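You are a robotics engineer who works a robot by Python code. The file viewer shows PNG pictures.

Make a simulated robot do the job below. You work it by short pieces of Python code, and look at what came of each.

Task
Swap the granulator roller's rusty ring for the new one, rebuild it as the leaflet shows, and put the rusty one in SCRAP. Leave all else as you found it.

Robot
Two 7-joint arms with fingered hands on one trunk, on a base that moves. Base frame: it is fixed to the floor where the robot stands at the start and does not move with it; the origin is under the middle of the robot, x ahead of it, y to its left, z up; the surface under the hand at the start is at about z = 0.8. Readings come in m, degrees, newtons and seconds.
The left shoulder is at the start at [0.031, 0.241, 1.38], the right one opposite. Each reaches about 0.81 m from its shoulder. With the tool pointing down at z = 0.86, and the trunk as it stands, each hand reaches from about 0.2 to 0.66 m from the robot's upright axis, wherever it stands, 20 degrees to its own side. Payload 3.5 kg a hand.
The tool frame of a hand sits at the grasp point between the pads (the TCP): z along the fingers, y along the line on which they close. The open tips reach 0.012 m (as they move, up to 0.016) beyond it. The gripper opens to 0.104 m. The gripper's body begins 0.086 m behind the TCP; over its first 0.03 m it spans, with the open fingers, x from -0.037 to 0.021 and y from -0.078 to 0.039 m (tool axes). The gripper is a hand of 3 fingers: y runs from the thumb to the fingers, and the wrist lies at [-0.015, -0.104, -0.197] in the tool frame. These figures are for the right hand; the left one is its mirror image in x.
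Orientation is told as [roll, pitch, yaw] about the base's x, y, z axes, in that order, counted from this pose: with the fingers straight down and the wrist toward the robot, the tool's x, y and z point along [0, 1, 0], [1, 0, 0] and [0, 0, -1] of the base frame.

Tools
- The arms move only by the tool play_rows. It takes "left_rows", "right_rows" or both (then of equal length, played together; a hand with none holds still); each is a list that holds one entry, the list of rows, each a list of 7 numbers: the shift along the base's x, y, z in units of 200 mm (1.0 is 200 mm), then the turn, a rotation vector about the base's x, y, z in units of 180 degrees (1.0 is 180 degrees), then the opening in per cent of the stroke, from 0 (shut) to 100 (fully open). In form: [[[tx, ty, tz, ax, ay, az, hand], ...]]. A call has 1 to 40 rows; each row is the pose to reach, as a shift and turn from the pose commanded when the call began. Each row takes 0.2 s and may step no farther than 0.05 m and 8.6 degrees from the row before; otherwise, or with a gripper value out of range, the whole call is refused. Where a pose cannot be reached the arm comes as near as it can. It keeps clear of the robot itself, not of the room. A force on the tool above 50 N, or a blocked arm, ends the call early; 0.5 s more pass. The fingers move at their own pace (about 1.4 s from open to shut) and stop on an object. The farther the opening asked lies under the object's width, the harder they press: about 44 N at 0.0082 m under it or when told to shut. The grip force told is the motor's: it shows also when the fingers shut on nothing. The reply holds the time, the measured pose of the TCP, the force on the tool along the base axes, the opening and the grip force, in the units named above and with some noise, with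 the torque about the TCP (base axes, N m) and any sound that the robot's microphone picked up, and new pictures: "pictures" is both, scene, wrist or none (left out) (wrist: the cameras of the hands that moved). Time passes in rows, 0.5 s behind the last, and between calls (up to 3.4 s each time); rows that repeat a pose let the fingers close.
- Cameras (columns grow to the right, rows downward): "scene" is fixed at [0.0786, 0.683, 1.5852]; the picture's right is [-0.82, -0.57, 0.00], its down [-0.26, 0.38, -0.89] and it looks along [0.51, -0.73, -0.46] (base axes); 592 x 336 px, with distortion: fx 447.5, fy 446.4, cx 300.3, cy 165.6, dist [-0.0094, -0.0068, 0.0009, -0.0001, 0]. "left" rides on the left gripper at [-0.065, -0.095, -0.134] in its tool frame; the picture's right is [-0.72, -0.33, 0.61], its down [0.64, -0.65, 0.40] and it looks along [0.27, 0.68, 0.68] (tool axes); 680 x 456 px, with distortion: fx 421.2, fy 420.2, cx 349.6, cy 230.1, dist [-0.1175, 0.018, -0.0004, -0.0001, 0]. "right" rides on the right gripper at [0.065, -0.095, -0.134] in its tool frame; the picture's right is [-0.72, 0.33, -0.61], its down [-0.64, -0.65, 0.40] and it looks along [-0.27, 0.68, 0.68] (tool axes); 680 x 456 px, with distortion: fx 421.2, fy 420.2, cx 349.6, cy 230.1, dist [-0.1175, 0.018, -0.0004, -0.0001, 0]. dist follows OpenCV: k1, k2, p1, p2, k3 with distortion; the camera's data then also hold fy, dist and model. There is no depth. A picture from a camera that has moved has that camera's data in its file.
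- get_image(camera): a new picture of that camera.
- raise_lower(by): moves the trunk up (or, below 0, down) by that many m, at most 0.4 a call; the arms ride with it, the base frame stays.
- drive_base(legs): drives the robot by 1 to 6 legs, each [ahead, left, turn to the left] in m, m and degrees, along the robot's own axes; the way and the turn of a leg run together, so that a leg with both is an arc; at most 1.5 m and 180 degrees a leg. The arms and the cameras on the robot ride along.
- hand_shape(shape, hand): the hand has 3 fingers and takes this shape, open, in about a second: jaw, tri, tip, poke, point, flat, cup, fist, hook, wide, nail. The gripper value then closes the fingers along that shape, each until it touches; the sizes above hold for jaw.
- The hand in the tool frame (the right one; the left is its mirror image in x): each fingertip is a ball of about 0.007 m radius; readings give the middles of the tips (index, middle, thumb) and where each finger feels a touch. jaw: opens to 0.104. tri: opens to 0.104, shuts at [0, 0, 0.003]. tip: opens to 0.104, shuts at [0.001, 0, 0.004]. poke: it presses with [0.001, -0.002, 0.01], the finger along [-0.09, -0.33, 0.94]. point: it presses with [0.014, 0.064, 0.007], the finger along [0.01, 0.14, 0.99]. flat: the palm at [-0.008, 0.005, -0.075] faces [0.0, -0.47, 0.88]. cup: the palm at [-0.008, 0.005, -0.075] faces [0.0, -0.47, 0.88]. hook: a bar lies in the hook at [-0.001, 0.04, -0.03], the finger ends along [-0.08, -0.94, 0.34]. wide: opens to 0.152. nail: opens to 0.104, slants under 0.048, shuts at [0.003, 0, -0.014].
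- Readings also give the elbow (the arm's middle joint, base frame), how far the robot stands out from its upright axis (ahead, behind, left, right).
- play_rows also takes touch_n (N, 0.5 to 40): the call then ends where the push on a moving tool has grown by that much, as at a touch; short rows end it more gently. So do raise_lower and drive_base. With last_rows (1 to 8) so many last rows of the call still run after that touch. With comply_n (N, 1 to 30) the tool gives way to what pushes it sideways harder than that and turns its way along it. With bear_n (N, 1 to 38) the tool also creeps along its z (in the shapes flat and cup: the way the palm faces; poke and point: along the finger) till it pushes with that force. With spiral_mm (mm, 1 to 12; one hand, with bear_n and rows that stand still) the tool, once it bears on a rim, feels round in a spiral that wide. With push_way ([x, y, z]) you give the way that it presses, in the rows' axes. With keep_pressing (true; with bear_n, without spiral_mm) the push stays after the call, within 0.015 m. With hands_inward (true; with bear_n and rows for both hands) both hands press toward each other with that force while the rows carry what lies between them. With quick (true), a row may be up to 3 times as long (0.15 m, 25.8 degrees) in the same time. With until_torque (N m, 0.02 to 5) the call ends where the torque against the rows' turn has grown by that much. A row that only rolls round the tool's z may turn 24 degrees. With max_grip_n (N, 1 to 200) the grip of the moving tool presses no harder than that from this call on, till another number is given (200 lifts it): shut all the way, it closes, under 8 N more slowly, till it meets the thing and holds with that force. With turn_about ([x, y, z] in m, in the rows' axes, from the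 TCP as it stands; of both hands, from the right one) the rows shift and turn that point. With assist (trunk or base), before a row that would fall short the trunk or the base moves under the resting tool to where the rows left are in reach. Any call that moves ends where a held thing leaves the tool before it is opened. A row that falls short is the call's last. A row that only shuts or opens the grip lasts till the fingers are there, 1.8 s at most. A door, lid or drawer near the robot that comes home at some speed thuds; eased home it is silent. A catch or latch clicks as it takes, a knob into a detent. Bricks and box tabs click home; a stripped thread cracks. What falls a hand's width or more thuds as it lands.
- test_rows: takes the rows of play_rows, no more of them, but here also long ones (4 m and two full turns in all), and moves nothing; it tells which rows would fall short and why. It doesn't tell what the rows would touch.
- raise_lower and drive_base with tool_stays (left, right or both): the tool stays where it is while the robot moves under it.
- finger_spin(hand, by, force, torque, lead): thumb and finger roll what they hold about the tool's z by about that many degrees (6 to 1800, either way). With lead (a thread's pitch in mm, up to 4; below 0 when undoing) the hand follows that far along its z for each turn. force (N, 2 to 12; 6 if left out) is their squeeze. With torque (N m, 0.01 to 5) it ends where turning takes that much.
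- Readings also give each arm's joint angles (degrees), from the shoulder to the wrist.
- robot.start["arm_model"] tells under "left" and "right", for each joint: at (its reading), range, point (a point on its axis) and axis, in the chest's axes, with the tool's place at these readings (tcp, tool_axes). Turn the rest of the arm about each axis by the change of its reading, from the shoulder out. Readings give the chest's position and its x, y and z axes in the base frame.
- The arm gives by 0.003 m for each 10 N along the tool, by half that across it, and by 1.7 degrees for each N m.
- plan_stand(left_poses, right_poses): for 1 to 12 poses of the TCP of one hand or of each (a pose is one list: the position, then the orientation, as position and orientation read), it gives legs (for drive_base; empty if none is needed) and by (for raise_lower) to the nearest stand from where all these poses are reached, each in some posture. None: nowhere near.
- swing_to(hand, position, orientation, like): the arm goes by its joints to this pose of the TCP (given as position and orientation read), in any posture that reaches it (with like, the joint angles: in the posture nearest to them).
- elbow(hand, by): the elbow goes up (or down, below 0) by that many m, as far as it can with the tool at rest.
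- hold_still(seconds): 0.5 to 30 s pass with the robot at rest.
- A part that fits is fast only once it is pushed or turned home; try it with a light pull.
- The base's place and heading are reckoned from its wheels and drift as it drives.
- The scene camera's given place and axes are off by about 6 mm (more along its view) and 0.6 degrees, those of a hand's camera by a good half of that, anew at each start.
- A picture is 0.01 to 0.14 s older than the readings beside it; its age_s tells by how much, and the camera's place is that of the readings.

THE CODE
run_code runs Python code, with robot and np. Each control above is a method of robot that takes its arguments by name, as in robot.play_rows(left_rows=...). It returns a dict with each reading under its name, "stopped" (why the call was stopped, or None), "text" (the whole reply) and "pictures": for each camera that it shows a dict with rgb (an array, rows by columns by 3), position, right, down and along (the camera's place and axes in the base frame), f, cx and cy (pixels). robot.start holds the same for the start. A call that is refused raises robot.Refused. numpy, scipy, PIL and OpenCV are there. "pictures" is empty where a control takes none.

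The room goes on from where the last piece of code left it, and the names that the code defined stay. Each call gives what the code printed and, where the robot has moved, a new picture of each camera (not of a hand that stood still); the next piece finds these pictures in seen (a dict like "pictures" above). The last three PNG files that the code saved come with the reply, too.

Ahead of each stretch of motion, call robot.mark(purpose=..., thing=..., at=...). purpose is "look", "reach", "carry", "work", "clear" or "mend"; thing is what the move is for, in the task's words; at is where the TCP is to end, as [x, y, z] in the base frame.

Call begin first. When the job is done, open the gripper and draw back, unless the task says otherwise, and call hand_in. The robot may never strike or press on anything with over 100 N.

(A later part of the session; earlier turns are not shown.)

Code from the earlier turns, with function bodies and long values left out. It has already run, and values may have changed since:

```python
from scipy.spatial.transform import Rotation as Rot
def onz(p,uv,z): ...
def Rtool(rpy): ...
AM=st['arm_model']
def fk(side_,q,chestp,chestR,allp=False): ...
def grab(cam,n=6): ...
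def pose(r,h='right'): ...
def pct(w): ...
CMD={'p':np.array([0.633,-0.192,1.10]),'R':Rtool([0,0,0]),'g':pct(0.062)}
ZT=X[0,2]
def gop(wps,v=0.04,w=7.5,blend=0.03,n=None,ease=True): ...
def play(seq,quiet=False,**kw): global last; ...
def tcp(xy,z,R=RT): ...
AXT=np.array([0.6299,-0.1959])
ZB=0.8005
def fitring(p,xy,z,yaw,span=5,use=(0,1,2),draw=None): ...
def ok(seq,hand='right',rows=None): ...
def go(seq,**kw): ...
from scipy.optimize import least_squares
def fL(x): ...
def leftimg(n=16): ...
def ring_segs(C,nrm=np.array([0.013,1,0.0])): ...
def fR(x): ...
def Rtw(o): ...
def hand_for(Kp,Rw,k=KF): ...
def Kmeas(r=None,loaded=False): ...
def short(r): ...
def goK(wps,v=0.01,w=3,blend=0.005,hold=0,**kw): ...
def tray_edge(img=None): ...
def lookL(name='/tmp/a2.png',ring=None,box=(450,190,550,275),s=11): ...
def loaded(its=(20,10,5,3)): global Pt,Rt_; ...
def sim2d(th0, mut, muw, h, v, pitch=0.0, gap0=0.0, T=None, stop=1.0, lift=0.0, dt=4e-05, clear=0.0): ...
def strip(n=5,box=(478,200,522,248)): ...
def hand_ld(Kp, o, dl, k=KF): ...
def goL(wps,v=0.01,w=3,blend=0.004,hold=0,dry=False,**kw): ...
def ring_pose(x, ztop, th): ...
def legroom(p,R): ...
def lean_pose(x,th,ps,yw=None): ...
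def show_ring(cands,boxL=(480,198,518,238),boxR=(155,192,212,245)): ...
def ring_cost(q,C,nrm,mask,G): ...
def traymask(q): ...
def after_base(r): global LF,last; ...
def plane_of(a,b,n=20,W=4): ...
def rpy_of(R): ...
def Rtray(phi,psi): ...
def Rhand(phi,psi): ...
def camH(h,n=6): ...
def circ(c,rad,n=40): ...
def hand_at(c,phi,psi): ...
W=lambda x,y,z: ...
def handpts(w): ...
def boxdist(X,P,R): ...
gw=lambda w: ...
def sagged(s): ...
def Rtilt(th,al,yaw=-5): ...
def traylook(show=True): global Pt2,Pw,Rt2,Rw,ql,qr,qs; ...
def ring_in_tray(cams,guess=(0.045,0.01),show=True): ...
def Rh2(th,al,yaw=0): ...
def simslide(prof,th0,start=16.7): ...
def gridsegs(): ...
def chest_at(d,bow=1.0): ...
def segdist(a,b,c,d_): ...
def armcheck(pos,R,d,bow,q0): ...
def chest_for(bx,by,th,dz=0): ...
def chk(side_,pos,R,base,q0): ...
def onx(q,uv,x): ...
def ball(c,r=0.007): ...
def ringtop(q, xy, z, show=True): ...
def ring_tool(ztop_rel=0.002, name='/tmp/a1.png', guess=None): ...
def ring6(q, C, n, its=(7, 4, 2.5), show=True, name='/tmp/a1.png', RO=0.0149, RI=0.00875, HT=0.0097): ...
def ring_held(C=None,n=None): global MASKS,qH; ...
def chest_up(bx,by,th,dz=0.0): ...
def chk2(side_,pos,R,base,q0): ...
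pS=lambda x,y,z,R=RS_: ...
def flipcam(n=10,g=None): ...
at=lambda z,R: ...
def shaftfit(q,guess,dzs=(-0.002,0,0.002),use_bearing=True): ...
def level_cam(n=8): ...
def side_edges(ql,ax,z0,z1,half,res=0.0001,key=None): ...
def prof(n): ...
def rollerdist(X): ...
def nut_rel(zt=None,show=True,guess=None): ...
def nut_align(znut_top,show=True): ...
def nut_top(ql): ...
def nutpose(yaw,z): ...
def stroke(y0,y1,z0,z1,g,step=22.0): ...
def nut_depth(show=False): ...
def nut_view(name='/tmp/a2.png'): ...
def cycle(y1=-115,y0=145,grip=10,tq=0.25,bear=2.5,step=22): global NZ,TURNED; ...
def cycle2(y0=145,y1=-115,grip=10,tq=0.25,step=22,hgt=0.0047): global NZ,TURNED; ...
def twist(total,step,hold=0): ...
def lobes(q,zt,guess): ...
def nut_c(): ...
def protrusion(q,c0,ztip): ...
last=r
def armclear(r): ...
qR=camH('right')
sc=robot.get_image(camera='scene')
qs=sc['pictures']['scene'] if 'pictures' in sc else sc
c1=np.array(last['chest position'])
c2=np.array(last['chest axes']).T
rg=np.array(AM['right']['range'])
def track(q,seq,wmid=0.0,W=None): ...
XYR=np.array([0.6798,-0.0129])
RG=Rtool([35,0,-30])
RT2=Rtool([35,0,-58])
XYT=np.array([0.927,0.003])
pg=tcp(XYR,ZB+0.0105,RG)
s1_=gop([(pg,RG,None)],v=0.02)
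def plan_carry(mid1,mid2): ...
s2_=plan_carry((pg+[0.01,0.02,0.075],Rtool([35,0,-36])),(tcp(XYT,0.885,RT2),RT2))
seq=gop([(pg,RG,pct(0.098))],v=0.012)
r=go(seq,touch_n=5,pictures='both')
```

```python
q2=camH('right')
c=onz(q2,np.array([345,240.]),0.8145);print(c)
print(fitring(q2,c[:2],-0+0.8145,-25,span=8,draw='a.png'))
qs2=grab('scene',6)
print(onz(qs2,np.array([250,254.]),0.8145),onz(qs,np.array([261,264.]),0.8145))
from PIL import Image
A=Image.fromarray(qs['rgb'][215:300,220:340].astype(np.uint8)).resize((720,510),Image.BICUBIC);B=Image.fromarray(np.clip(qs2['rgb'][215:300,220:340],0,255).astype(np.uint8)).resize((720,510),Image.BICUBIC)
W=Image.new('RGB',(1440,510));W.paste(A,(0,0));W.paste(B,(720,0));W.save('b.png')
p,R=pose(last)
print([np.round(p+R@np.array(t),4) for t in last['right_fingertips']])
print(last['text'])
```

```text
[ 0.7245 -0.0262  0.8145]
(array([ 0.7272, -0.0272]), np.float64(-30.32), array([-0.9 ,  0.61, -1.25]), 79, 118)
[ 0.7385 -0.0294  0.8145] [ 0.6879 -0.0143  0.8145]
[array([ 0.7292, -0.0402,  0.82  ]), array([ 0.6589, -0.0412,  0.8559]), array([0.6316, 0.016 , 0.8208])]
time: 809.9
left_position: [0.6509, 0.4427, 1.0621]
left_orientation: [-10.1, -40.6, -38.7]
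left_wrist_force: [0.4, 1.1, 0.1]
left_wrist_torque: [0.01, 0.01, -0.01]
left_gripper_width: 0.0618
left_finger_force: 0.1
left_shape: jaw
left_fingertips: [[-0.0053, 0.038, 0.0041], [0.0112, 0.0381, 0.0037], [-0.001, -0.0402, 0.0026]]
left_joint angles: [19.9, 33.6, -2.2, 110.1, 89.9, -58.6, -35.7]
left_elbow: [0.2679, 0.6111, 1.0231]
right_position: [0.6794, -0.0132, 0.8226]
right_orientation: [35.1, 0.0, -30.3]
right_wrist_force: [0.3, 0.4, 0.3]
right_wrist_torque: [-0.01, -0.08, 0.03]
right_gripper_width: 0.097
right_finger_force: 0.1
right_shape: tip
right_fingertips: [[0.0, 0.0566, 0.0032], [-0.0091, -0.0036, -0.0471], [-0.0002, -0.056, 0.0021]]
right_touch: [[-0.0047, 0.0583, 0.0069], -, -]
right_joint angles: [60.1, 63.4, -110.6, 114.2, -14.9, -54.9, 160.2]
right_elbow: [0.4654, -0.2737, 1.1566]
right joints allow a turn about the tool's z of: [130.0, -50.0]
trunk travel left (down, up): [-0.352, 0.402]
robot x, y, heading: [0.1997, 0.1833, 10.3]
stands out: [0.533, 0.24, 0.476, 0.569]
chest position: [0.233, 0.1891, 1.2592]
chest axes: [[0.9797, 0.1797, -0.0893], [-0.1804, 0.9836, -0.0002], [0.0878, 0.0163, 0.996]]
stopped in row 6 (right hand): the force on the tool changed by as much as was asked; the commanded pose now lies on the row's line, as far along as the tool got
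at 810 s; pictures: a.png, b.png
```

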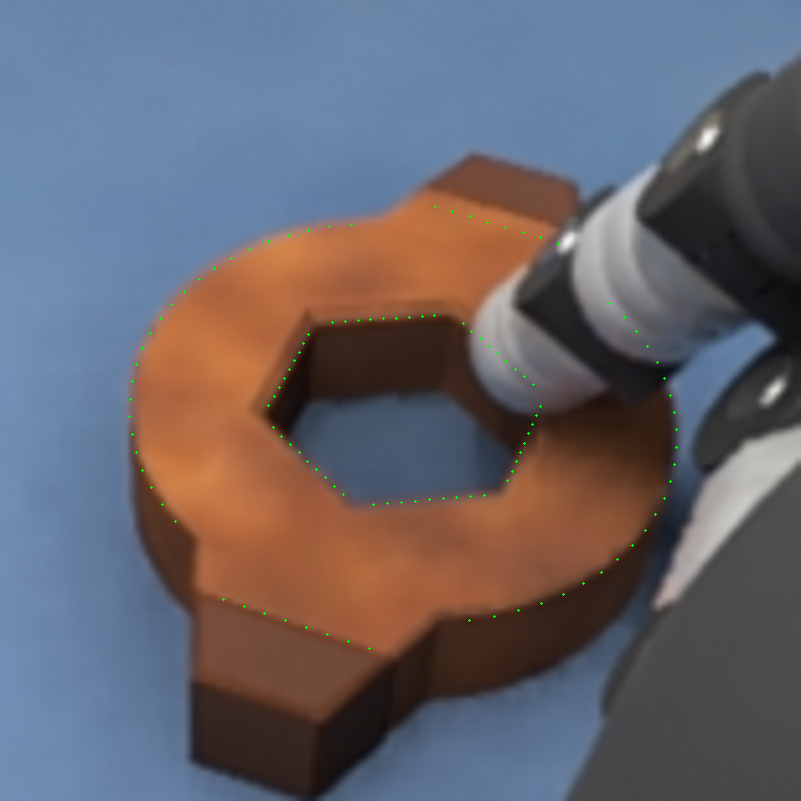

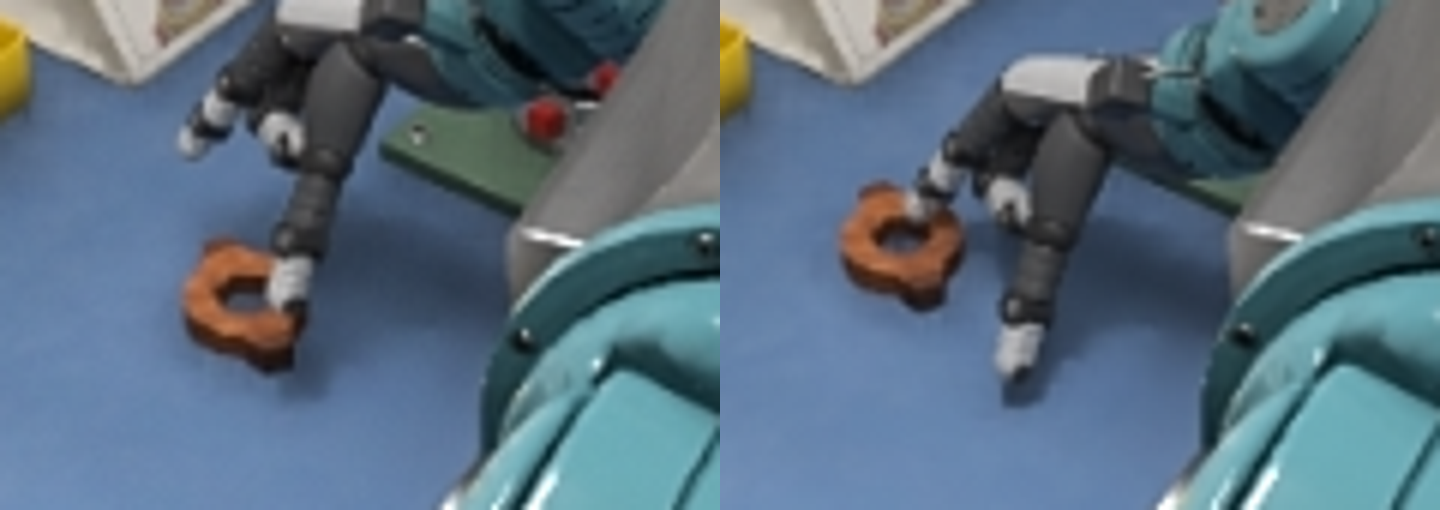

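```python
XYR=np.array([0.7272,-0.0272]);XYT=np.array([0.930,0.005])
for uv in ((171,11),(346,10),(382,65),(150,70)):
    print(uv,np.round(onz(q2,np.array(uv,float),0.8385),4))
def planall(tilt,tilt2,yaw2):
    RG=Rtool([tilt,0,-30.3]);RT2=Rtool([tilt2,0,yaw2]);pg=tcp(XYR,ZB+0.0105,RG)
    sv=dict(CMD)
    a=gop([(CMD['p']+[0,0,0.02],None,None),(pg+[0,0,0.028],RG,None)],v=0.02,w=4,blend=0.012)
    CMD['p']=a[-1][0];CMD['R']=RG
    b=gop([(pg,RG,None)],v=0.012);CMD['p']=pg
    c=gop([(pg+[0.01,0.02,0.08],Rtool([tilt,0,-36]),None),(tcp(XYT,0.89,RT2),RT2,None),(tcp(XYT,0.815,RT2),RT2,None)],v=0.035,w=6,blend=0.04)
    CMD.update(sv);return a,b,c
for cfg in ((35,35,-58),(22,30,-58),(15,25,-58),(22,35,-58)):
    a,b,c=planall(*cfg)
    o=track(last['right_joint angles'],a+b+c,0.1)
    print(cfg,len(a),len(b),len(c),'min arm',min(x[4] for x in o),'at grasp',o[len(a)+len(b)-1],'end',o[-1],'maxerr',max(x[1] for x in o),'hand',round(min(rollerdist(handpts(0.098)@s[1].T+s[0]) for s in a+b+c),3),ok(a+b+c))
```

```text
(171, 11) [0.9934 0.0819 0.8385]
(346, 10) [ 0.9957 -0.0774  0.8385]
(382, 65) [ 0.873  -0.0807  0.8385]
(150, 70) [0.8722 0.082  0.8385]
(35, 35, -58) 6 5 12 min arm 0.095 at grasp ([62, 62, -108, 104, -11, -46, 158], 0.0, [0.475, -0.267, 1.155], [0.573, -0.085, 0.967], 0.102) end ([67, 25, -98, 48, 22, -47, 147], 0.0, [0.562, -0.096, 1.118], [0.767, 0.025, 0.971], 0.128) maxerr 0.0 hand 0.038 True
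(22, 30, -58) 6 5 12 min arm 0.096 at grasp ([69, 58, -111, 106, 8, -55, 140], 0.0, [0.498, -0.251, 1.164], [0.593, -0.052, 0.991], 0.096) end ([69, 22, -99, 44, 29, -49, 139], 0.0, [0.567, -0.083, 1.123], [0.779, 0.033, 0.981], 0.139) maxerr 0.0 hand 0.038 True
(15, 25, -58) 8 5 12 min arm 0.096 at grasp ([72, 55, -111, 105, 16, -61, 133], 0.0, [0.512, -0.238, 1.166], [0.604, -0.032, 1.001], 0.096) end ([70, 19, -98, 38, 36, -50, 130], 0.0, [0.571, -0.065, 1.126], [0.792, 0.041, 0.991], 0.154) maxerr 0.0 hand 0.038 True
(22, 35, -58) 6 5 12 min arm 0.096 at grasp ([69, 58, -111, 106, 8, -55, 140], 0.0, [0.498, -0.251, 1.164], [0.593, -0.052, 0.991], 0.096) end ([68, 25, -98, 48, 22, -47, 147], 0.0, [0.562, -0.096, 1.118], [0.767, 0.025, 0.971], 0.128) maxerr 0.0 hand 0.038 True
at 810 s; pictures: scene
```

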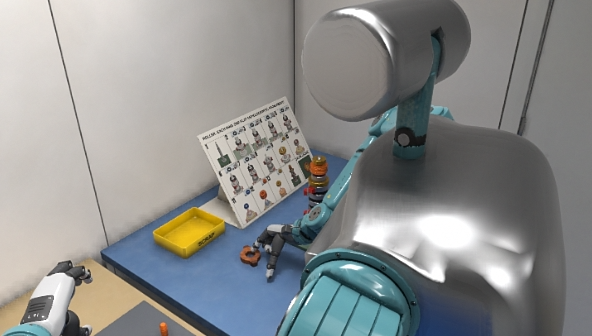

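```python
XYT=np.array([0.934,0.003])
a,b,c=planall(22,22,-58);RG=Rtool([22,0,-30.3]);RT2=Rtool([22,0,-58]);pg=tcp(XYR,ZB+0.010,RG)
o=track(last['right_joint angles'],a+b+c,0.1);print(min(x[4] for x in o),o[-1],ok(a+b+c))
robot.mark(purpose='mend',thing='rusty ring',at=[float(x) for x in pg])
r=go(a,pictures='both');print(armclear(r))
q3=camH('right');print(fitring(q3,XYR,0.8145,-30,span=8,draw='a.png'))
```

```text
0.096 ([70, 15, -98, 30, 41, -49, 122], 0.0, [0.571, -0.043, 1.126], [0.803, 0.043, 0.995], 0.173) True
time: 811.6 | right_position: [0.7274, -0.0291, 0.8434] | right_orientation: [22.0, 0.0, -30.2] | right_wrist_force: [-1.3, 0.6, 0.1] | right_wrist_torque: [0.0, -0.01, 0.0] | right_gripper_width: 0.097 | right_finger_force: 0.1 | right_fingertips: [[0.0, 0.0566, 0.0032], [-0.0091, -0.0036, -0.0471], [-0.0002, -0.056, 0.0021]] | right_joint angles: [71.8, 60.4, -110.0, 110.2, 11.0, -56.9, 136.8] | right_elbow: [0.4918, -0.2585, 1.1797] | right joints allow a turn about the tool's z of: [90.0, -60.0]
   err [-0.  -0.3  1.2]
(array([ 0.727, -0.03 ,  0.843]), array([ 0.493, -0.261,  1.18 ]), array([ 0.593, -0.054,  1.021]), 0.1)
(array([ 0.7261, -0.0275]), np.float64(-30.73), array([-0.86,  0.49,  0.32]), 79, 118)
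at 812 s; pictures: scene, right, a.png
```

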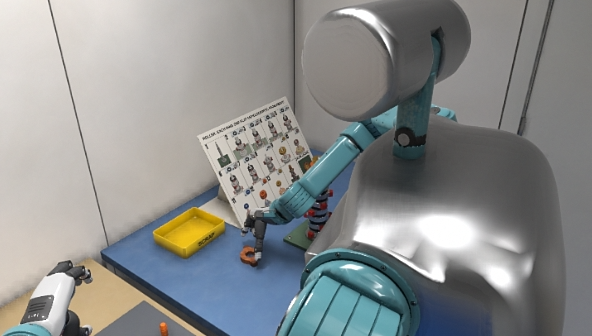

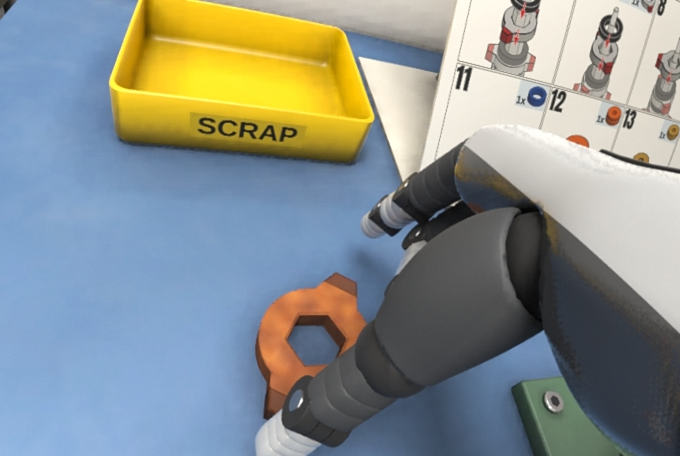

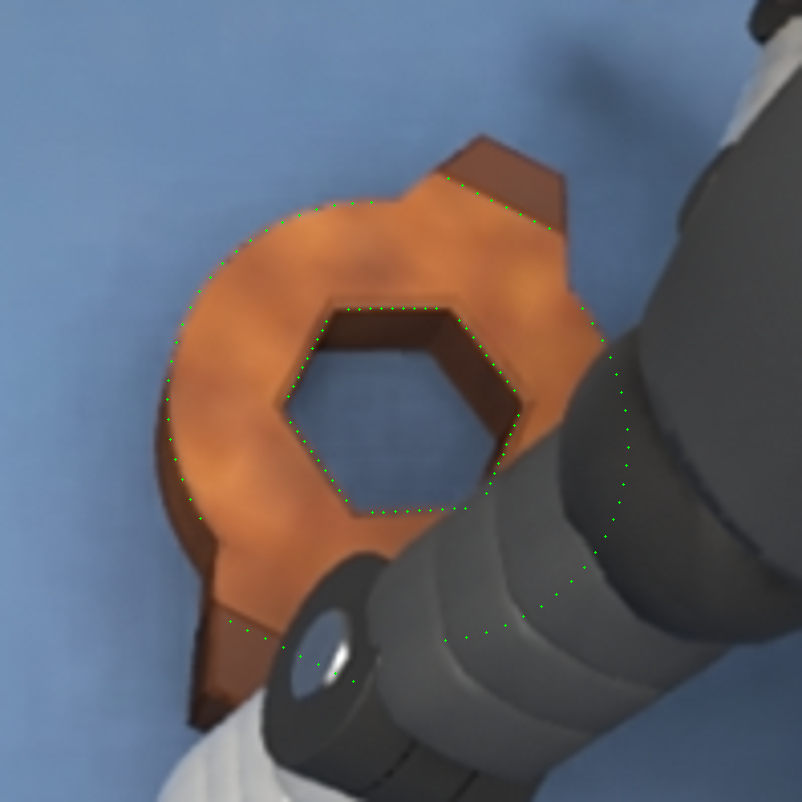

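```python
XYR=np.array([0.7265,-0.0274])
for uv in ((335.5,273),(356,283)):
    w=onz(q3,np.array(uv,float),0.8140)[:2]-XYR;print(np.round(np.linalg.norm(w),4),np.round(np.degrees(np.arctan2(w[1],w[0])),1))
pg=tcp(XYR,ZB+0.010,RG)
seq=gop([(pg,RG,None)],v=0.012)
robot.mark(purpose='reach',thing='rusty ring',at=[float(x) for x in pg])
r=go(seq,touch_n=4,pictures='both');print(armclear(r))
q4=camH('right');print(fitring(q4,XYR,0.8145,-30,span=8,draw='a.png'))
```

```text
0.039 -22.9
0.0394 -40.3
time: 813.2 | right_position: [0.7252, -0.03, 0.814] | right_orientation: [22.0, 0.0, -30.2] | right_wrist_force: [0.4, 1.1, 0.4] | right_wrist_torque: [-0.02, 0.0, -0.01] | right_gripper_width: 0.097 | right_finger_force: 0.0 | right_fingertips: [[0.0, 0.0566, 0.0032], [-0.0091, -0.0036, -0.0471], [-0.0002, -0.056, 0.0021]] | right_joint angles: [69.4, 57.6, -111.8, 105.7, 7.2, -54.9, 141.0] | right_elbow: [0.4988, -0.2524, 1.1671] | right joints allow a turn about the tool's z of: [130.0, -50.0]
   err [-1.5 -1.   0.3]
(array([ 0.726, -0.03 ,  0.816]), array([ 0.498, -0.251,  1.168]), array([ 0.591, -0.054,  0.993]), 0.097)
(array([ 0.727 , -0.0271]), np.float64(-30.54), array([-0.84,  0.69,  0.89]), 82, 118)
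at 813 s; pictures: scene, right, a.png
```

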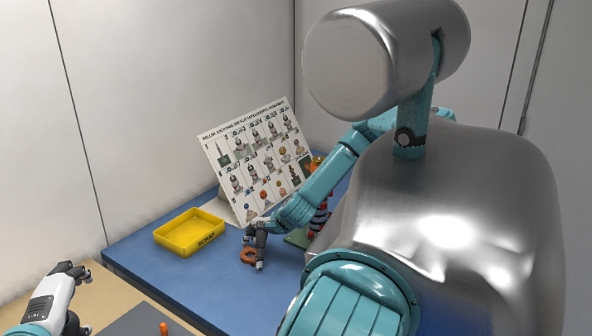

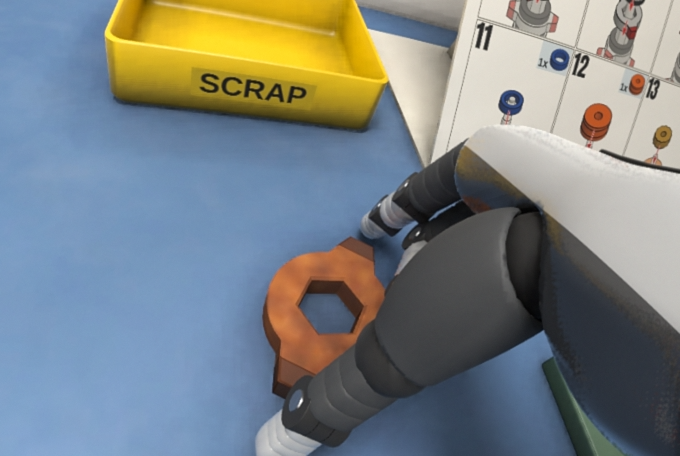

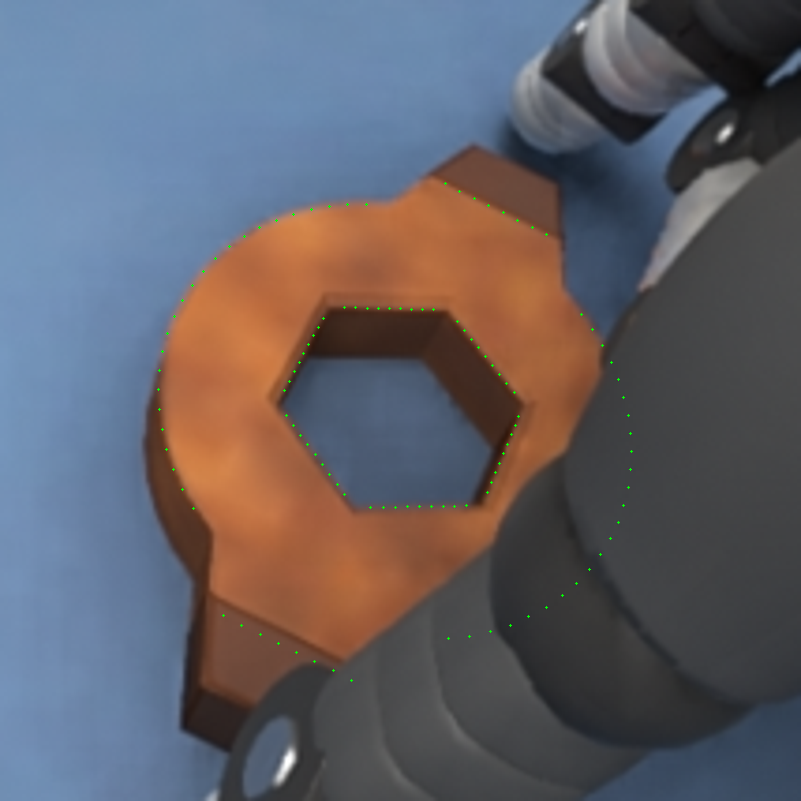

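```python
p1=CMD['p']+np.array([0.0012,0.0010,-0.0005])
seq=[(p1,RG,pct(0.088)),(p1,RG,pct(0.080)),(p1,RG,pct(0.072)),(p1,RG,pct(0.060))]
robot.mark(purpose='reach',thing='rusty ring',at=[float(x) for x in p1])
r=play(seq,max_grip_n=18,pictures='both')
q5=camH('right');print(fitring(q5,XYR,0.8145,-30,span=8,draw='a.png'))
```

```text
time: 815.3 | right_position: [0.7273, -0.03, 0.8131] | right_orientation: [22.0, 0.0, -30.2] | right_wrist_force: [-1.0, -0.9, 0.7] | right_mean force: [0.66, -0.15, 0.19] | right_wrist_torque: [-0.03, 0.0, -0.05] | right_gripper_width: 0.082 | right_finger_force: 18.2 | right_fingertips: [[-0.0004, 0.0407, 0.0052], [-0.0084, -0.0028, -0.0553], [0.0004, -0.0461, 0.0047]] | right_touch: [[-0.0003, 0.0378, 0.004], -, [0.0, -0.0414, 0.001]] | right_joint angles: [69.2, 57.3, -111.8, 105.3, 7.2, -54.9, 141.1] | right_elbow: [0.4999, -0.2485, 1.1666] | right joints allow a turn about the tool's z of: [130.0, -50.0]
   err [-0.6 -2.  -0.1]
(array([ 0.7253, -0.0259]), np.float64(-29.95), array([-0.76,  0.89,  0.93]), 74, 118)
at 815 s; pictures: scene, right, a.png
```

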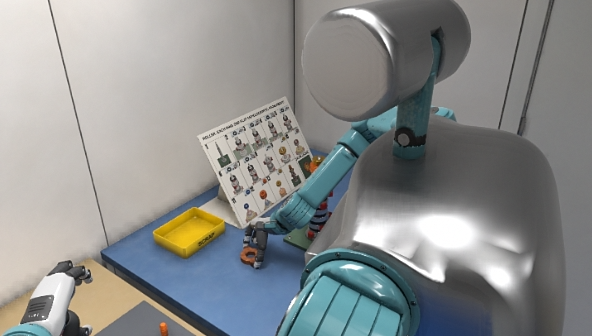

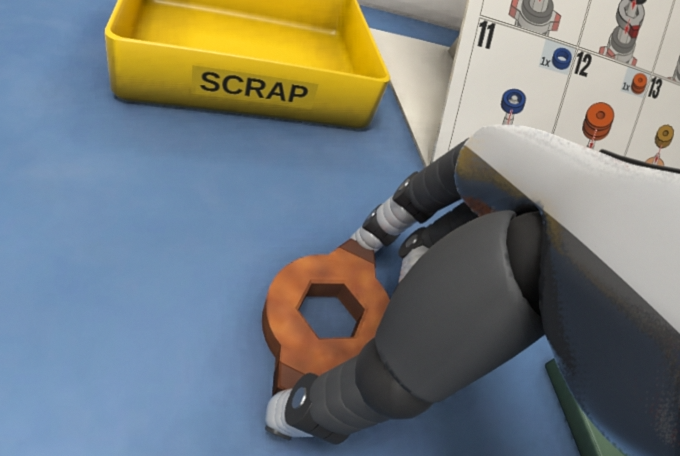

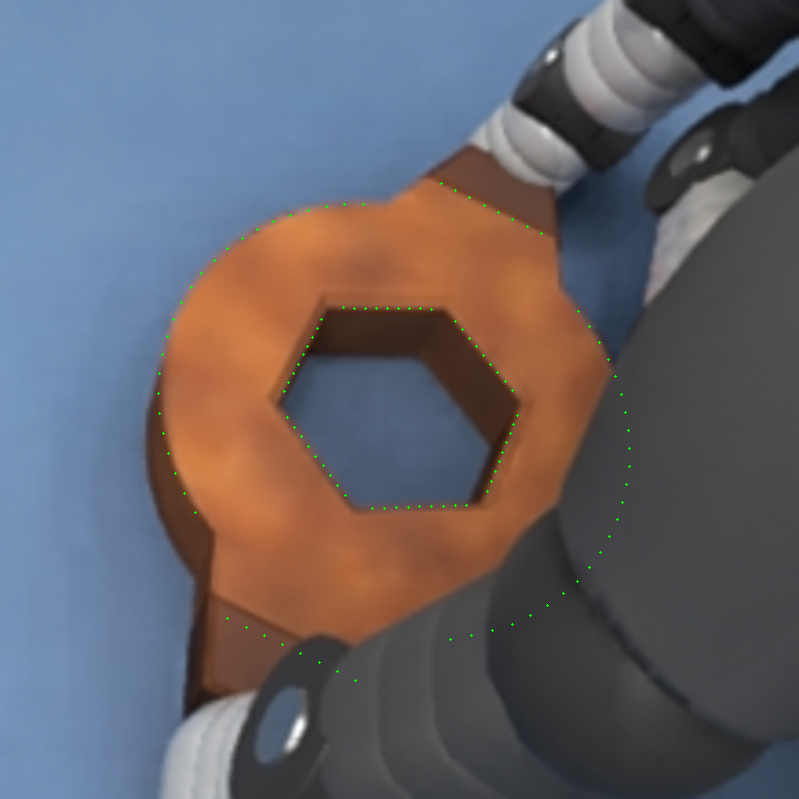

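```python
print('leaflet corner',np.round(onz(q2,np.array([428,137.]),ZB),3))
XYT=np.array([0.934,0.006])
p0=CMD['p'].copy()
seq=gop([(p0+[0.0,0.008,0.075],Rtool([22,0,-33]),None),(tcp(XYT,0.885,RT2),RT2,None),(tcp(XYT,0.832,RT2),RT2,None)],v=0.028,w=5,blend=0.04)
o=track(last['right_joint angles'],seq,0.1)
for s,x in zip(seq,o): print(np.round(s[0],3),np.round(rpy_of(s[1])),x[4])
if min(x[4] for x in o)>0.092:
    robot.mark(purpose='carry',thing='rusty ring',at=[float(x) for x in tcp(XYT,0.814,RT2)])
    r=go(seq,pictures='both');print(armclear(r))
```

```text
leaflet corner [ 0.833 -0.112  0.8  ]
[ 0.728 -0.027  0.82 ] [ 22.   0. -31.] 0.097
[ 0.728 -0.025  0.839] [ 22.   0. -31.] 0.1
[ 0.73  -0.022  0.864] [ 22.   0. -32.] 0.107
[ 0.745 -0.019  0.884] [ 22.   0. -35.] 0.11
[ 0.77  -0.015  0.888] [ 22.   0. -38.] 0.108
[ 0.795 -0.012  0.888] [ 22.   0. -41.] 0.107
[ 0.821 -0.009  0.888] [ 22.   0. -44.] 0.109
[ 0.846 -0.006  0.888] [ 22.   0. -47.] 0.113
[ 0.872 -0.003  0.888] [ 22.  -0. -51.] 0.12
[0.897 0.    0.888] [ 22.   0. -54.] 0.13
[0.922 0.003 0.882] [ 22.   0. -57.] 0.144
[0.933 0.004 0.861] [ 22.   0. -58.] 0.155
[0.933 0.004 0.842] [ 22.   0. -58.] 0.161
[0.933 0.004 0.835] [ 22.   0. -58.] 0.163
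time: 818.6 | right_position: [0.934, 0.0047, 0.8353] | right_orientation: [22.0, 0.1, -57.9] | right_wrist_force: [-0.4, 0.1, -2.6] | right_wrist_torque: [-0.01, 0.02, 0.0] | right_gripper_width: 0.0817 | right_finger_force: 18.3 | right_fingertips: [[-0.0004, 0.0407, 0.0052], [-0.0088, -0.003, -0.0577], [0.0012, -0.045, 0.0037]] | right_touch: [[0.0002, 0.0381, 0.0054], -, [0.0013, -0.0396, 0.0026]] | right_joint angles: [72.0, 17.0, -98.2, 35.1, 40.5, -52.0, 123.0] | right_elbow: [0.576, -0.0564, 1.1385] | right joints allow a turn about the tool's z of: [10.0, -90.0]
   err [0.6 0.2 0.1]
(array([0.933, 0.004, 0.834]), array([ 0.575, -0.055,  1.137]), array([0.804, 0.046, 1.012]), 0.166)
at 819 s; pictures: scene, right
```

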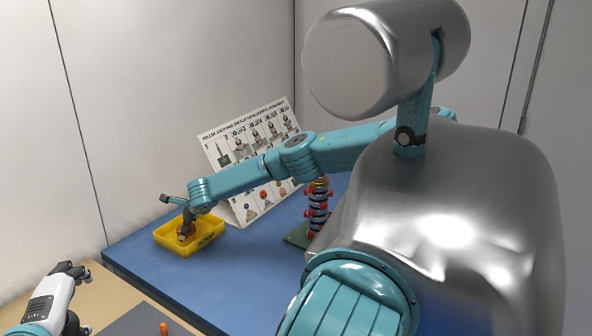

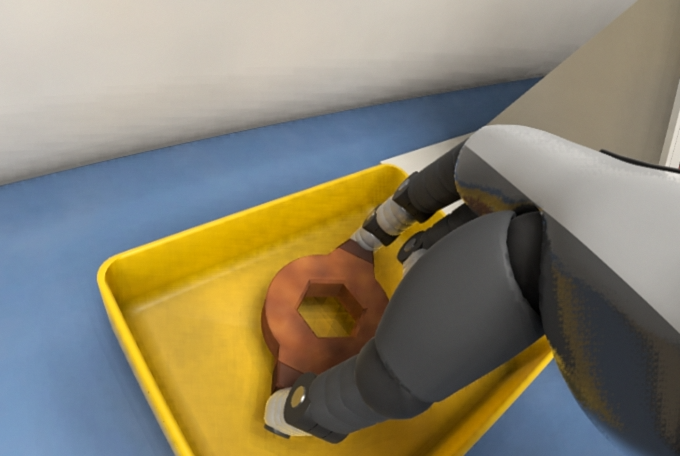

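```python
pt=tcp(XYT,0.8115,RT2)
seq=gop([(pt,RT2,None)],v=0.005,ease=False)
print(len(seq))
robot.mark(purpose='carry',thing='rusty ring',at=[float(x) for x in tcp(XYT,0.8135,RT2)])
r=go(seq,touch_n=3.5,pictures='both')
```

```text
5
time: 820.3 | right_position: [0.9324, 0.0035, 0.8164] | right_orientation: [22.0, 0.0, -58.0] | right_wrist_force: [0.5, -0.3, -1.7] | right_wrist_torque: [-0.07, -0.05, -0.01] | right_gripper_width: 0.0817 | right_finger_force: 17.5 | right_fingertips: [[-0.0004, 0.0407, 0.0052], [-0.0088, -0.003, -0.0577], [0.0012, -0.045, 0.0037]] | right_touch: [[0.0007, 0.038, 0.0055], -, [0.0001, -0.0405, 0.0023]] | right_joint angles: [69.7, 13.0, -97.3, 26.5, 40.7, -47.9, 120.7] | right_elbow: [0.5688, -0.0373, 1.1245] | right joints allow a turn about the tool's z of: [0.0, -80.0] | stopped in row 5 (right hand): the force on the tool changed by as much as was asked; the commanded pose now lies on the row's line, as far along as the tool got
STOPPED at [0.9334 0.0045 0.8164] off line 0.0014
at 820 s; pictures: scene, right
```

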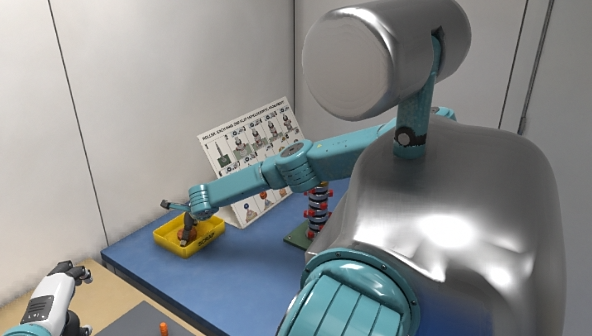

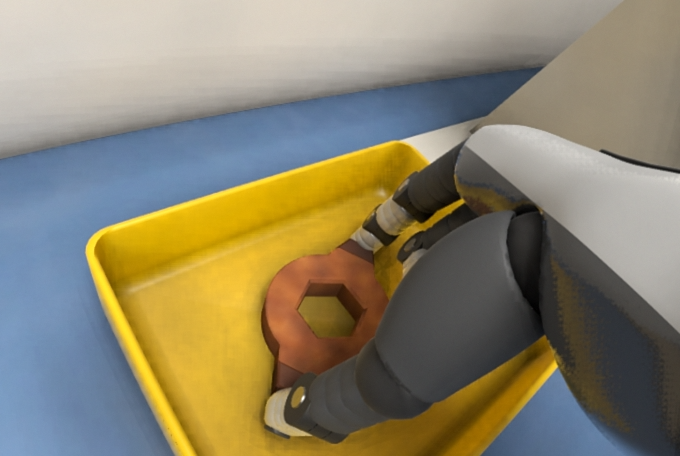

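```python
p0=CMD['p'].copy()
opn=[(p0,RT2,pct(0.080)),(p0,RT2,pct(0.088)),(p0+[0,0,0.001],RT2,pct(0.094))]
robot.mark(purpose='clear',thing='rusty ring',at=[0.70,0.09,1.0])
r=play(opn,pictures='both')
RE=Rtool([22,0,-25])
back=gop([(CMD['p']+[-0.004,0,0.09],RT2,None),(np.array([0.70,0.09,1.0]),RE,None)],v=0.035,w=6,blend=0.035)
o=track(last['right_joint angles'],back,0.1)
for s,x in zip(back,o): print(np.round(s[0],3),x)
print(ok(back))
```

```text
time: 821.8 | right_position: [0.9322, 0.0039, 0.8165] | right_orientation: [22.0, 0.1, -58.0] | right_wrist_force: [0.1, 0.2, -0.3] | right_wrist_torque: [0.0, -0.01, 0.01] | right_gripper_width: 0.0941 | right_finger_force: 0.0 | right_fingertips: [[-0.0006, 0.0501, 0.0051], [-0.0089, -0.0053, -0.0498], [0.0009, -0.055, 0.0031]] | right_joint angles: [69.7, 13.1, -97.2, 26.6, 40.7, -47.9, 120.7] | right_elbow: [0.567, -0.0339, 1.1253] | right joints allow a turn about the tool's z of: [0.0, -80.0]
   err [-1.2 -0.6 -0.9]
[0.933 0.004 0.826] ([71, 16, -98, 33, 40, -51, 123], 0.0, [0.573, -0.051, 1.13], [0.803, 0.046, 1.003], 0.168)
[0.932 0.004 0.852] ([74, 21, -98, 43, 39, -57, 125], 0.0, [0.578, -0.074, 1.146], [0.802, 0.046, 1.029], 0.154)
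[0.929 0.005 0.886] ([78, 26, -97, 53, 40, -62, 125], 0.0, [0.582, -0.097, 1.166], [0.799, 0.047, 1.063], 0.149)
[0.91  0.012 0.913] ([80, 31, -97, 67, 39, -67, 127], 0.0, [0.579, -0.126, 1.182], [0.779, 0.047, 1.091], 0.144)
[0.881 0.023 0.927] ([82, 37, -98, 79, 37, -70, 128], 0.0, [0.572, -0.153, 1.191], [0.747, 0.048, 1.104], 0.14)
[0.851 0.034 0.939] ([83, 41, -98, 90, 36, -73, 129], 0.0, [0.565, -0.172, 1.198], [0.715, 0.049, 1.116], 0.141)
[0.821 0.045 0.951] ([84, 44, -98, 100, 35, -75, 130], 0.0, [0.558, -0.188, 1.204], [0.684, 0.05, 1.129], 0.145)
[0.79  0.056 0.964] ([85, 47, -99, 108, 34, -77, 129], 0.0, [0.552, -0.2, 1.209], [0.654, 0.051, 1.141], 0.151)
[0.76  0.068 0.976] ([86, 49, -99, 116, 34, -79, 129], 0.0, [0.547, -0.21, 1.214], [0.625, 0.052, 1.153], 0.159)
[0.73  0.079 0.988] ([87, 50, -99, 123, 34, -81, 129], 0.0, [0.543, -0.216, 1.219], [0.596, 0.053, 1.165], 0.167)
[0.707 0.087 0.997] ([88, 51, -99, 128, 34, -83, 129], 0.0, [0.541, -0.22, 1.222], [0.575, 0.054, 1.174], 0.173)
[0.7  0.09 1.  ] ([88, 51, -99, 130, 34, -83, 128], 0.0, [0.541, -0.22, 1.223], [0.568, 0.054, 1.177], 0.175)
True
at 822 s; pictures: scene, right
```

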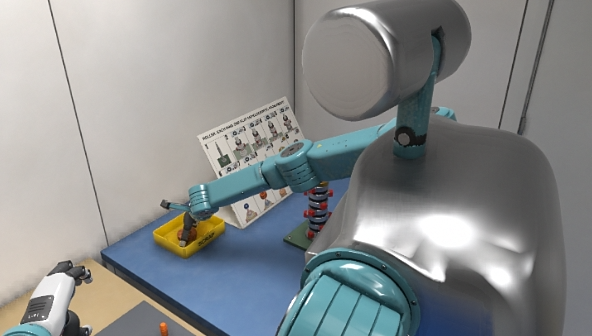

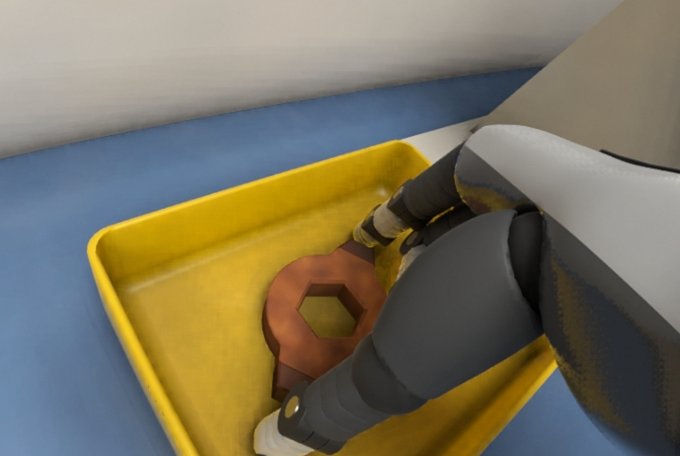

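```python
back=[(p,R,pct(0.094) if p[2]<0.88 else 100.) for p,R,g in back]
robot.mark(purpose='clear',thing='rusty ring',at=[0.70,0.09,1.0])
r=go(back,pictures='both')
qs3=grab('scene',8)
s0=robot.start['pictures']['scene']['rgb']
box=(slice(85,300),slice(130,380))
A=Image.fromarray(s0[box].astype(np.uint8)).resize((875,752),Image.BICUBIC);B=Image.fromarray(np.clip(qs3['rgb'][box],0,255).astype(np.uint8)).resize((875,752),Image.BICUBIC)
W=Image.new('RGB',(1750,752));W.paste(A,(0,0));W.paste(B,(875,0));W.save('b.png')
box=(slice(148,262),slice(280,356))
A=Image.fromarray(s0[box].astype(np.uint8)).resize((608,912),Image.BICUBIC);B=Image.fromarray(np.clip(qs3['rgb'][box],0,255).astype(np.uint8)).resize((608,912),Image.BICUBIC)
W=Image.new('RGB',(1216,912));W.paste(A,(0,0));W.paste(B,(608,0));W.save('c.png')
```

```text
time: 824.7 | right_position: [0.6992, 0.0884, 1.0015] | right_orientation: [21.8, -0.2, -25.1] | right_wrist_force: [-0.3, 0.6, -0.8] | right_wrist_torque: [0.0, -0.06, 0.02] | right_gripper_width: 0.0942 | right_finger_force: 0.0 | right_fingertips: [[-0.0003, 0.0543, 0.0037], [-0.0088, -0.0045, -0.047], [0.0, -0.0599, 0.002]] | right_joint angles: [87.6, 51.5, -98.7, 129.9, 34.4, -83.3, 128.3] | right_elbow: [0.5375, -0.2207, 1.2229] | right joints allow a turn about the tool's z of: [70.0, -360.0]
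   err [-0.8 -1.6  1.5]
at 826 s; pictures: scene, right, b.png, c.png
```

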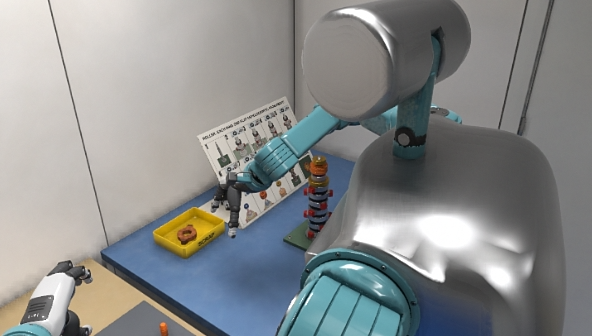

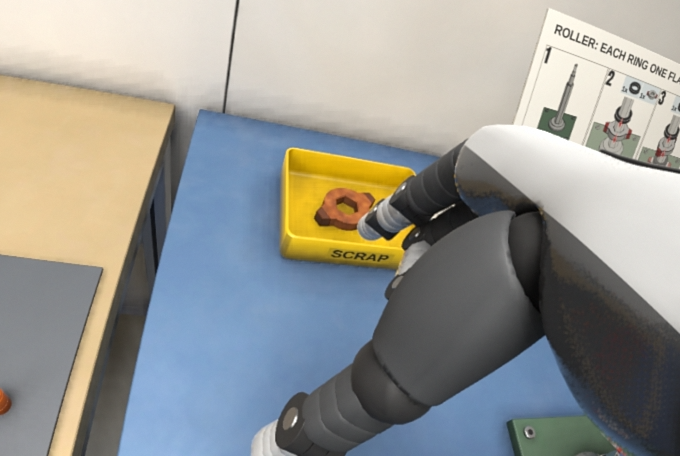

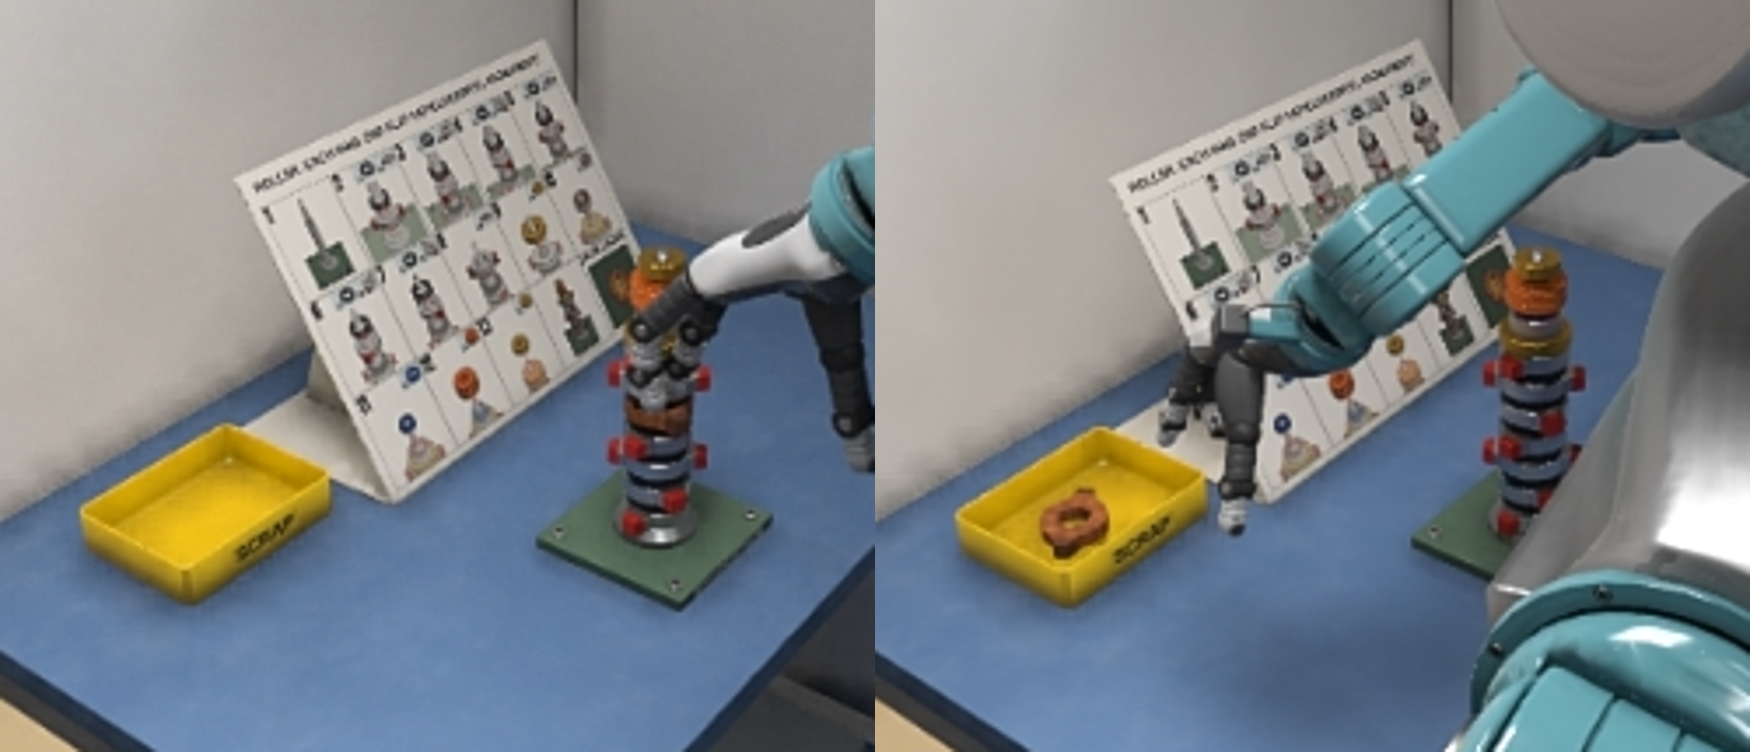

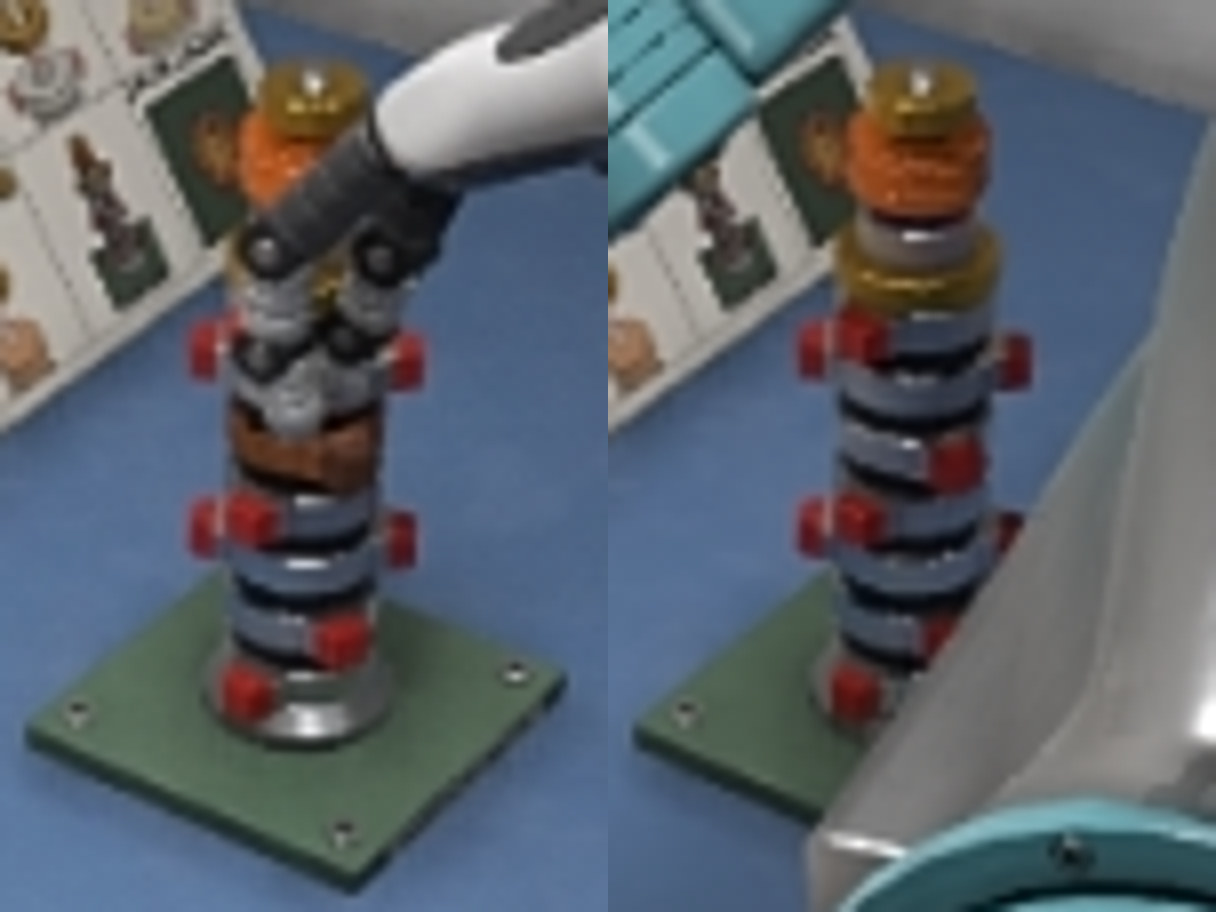

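Request:
hand_in()

```text
Handed in.
```

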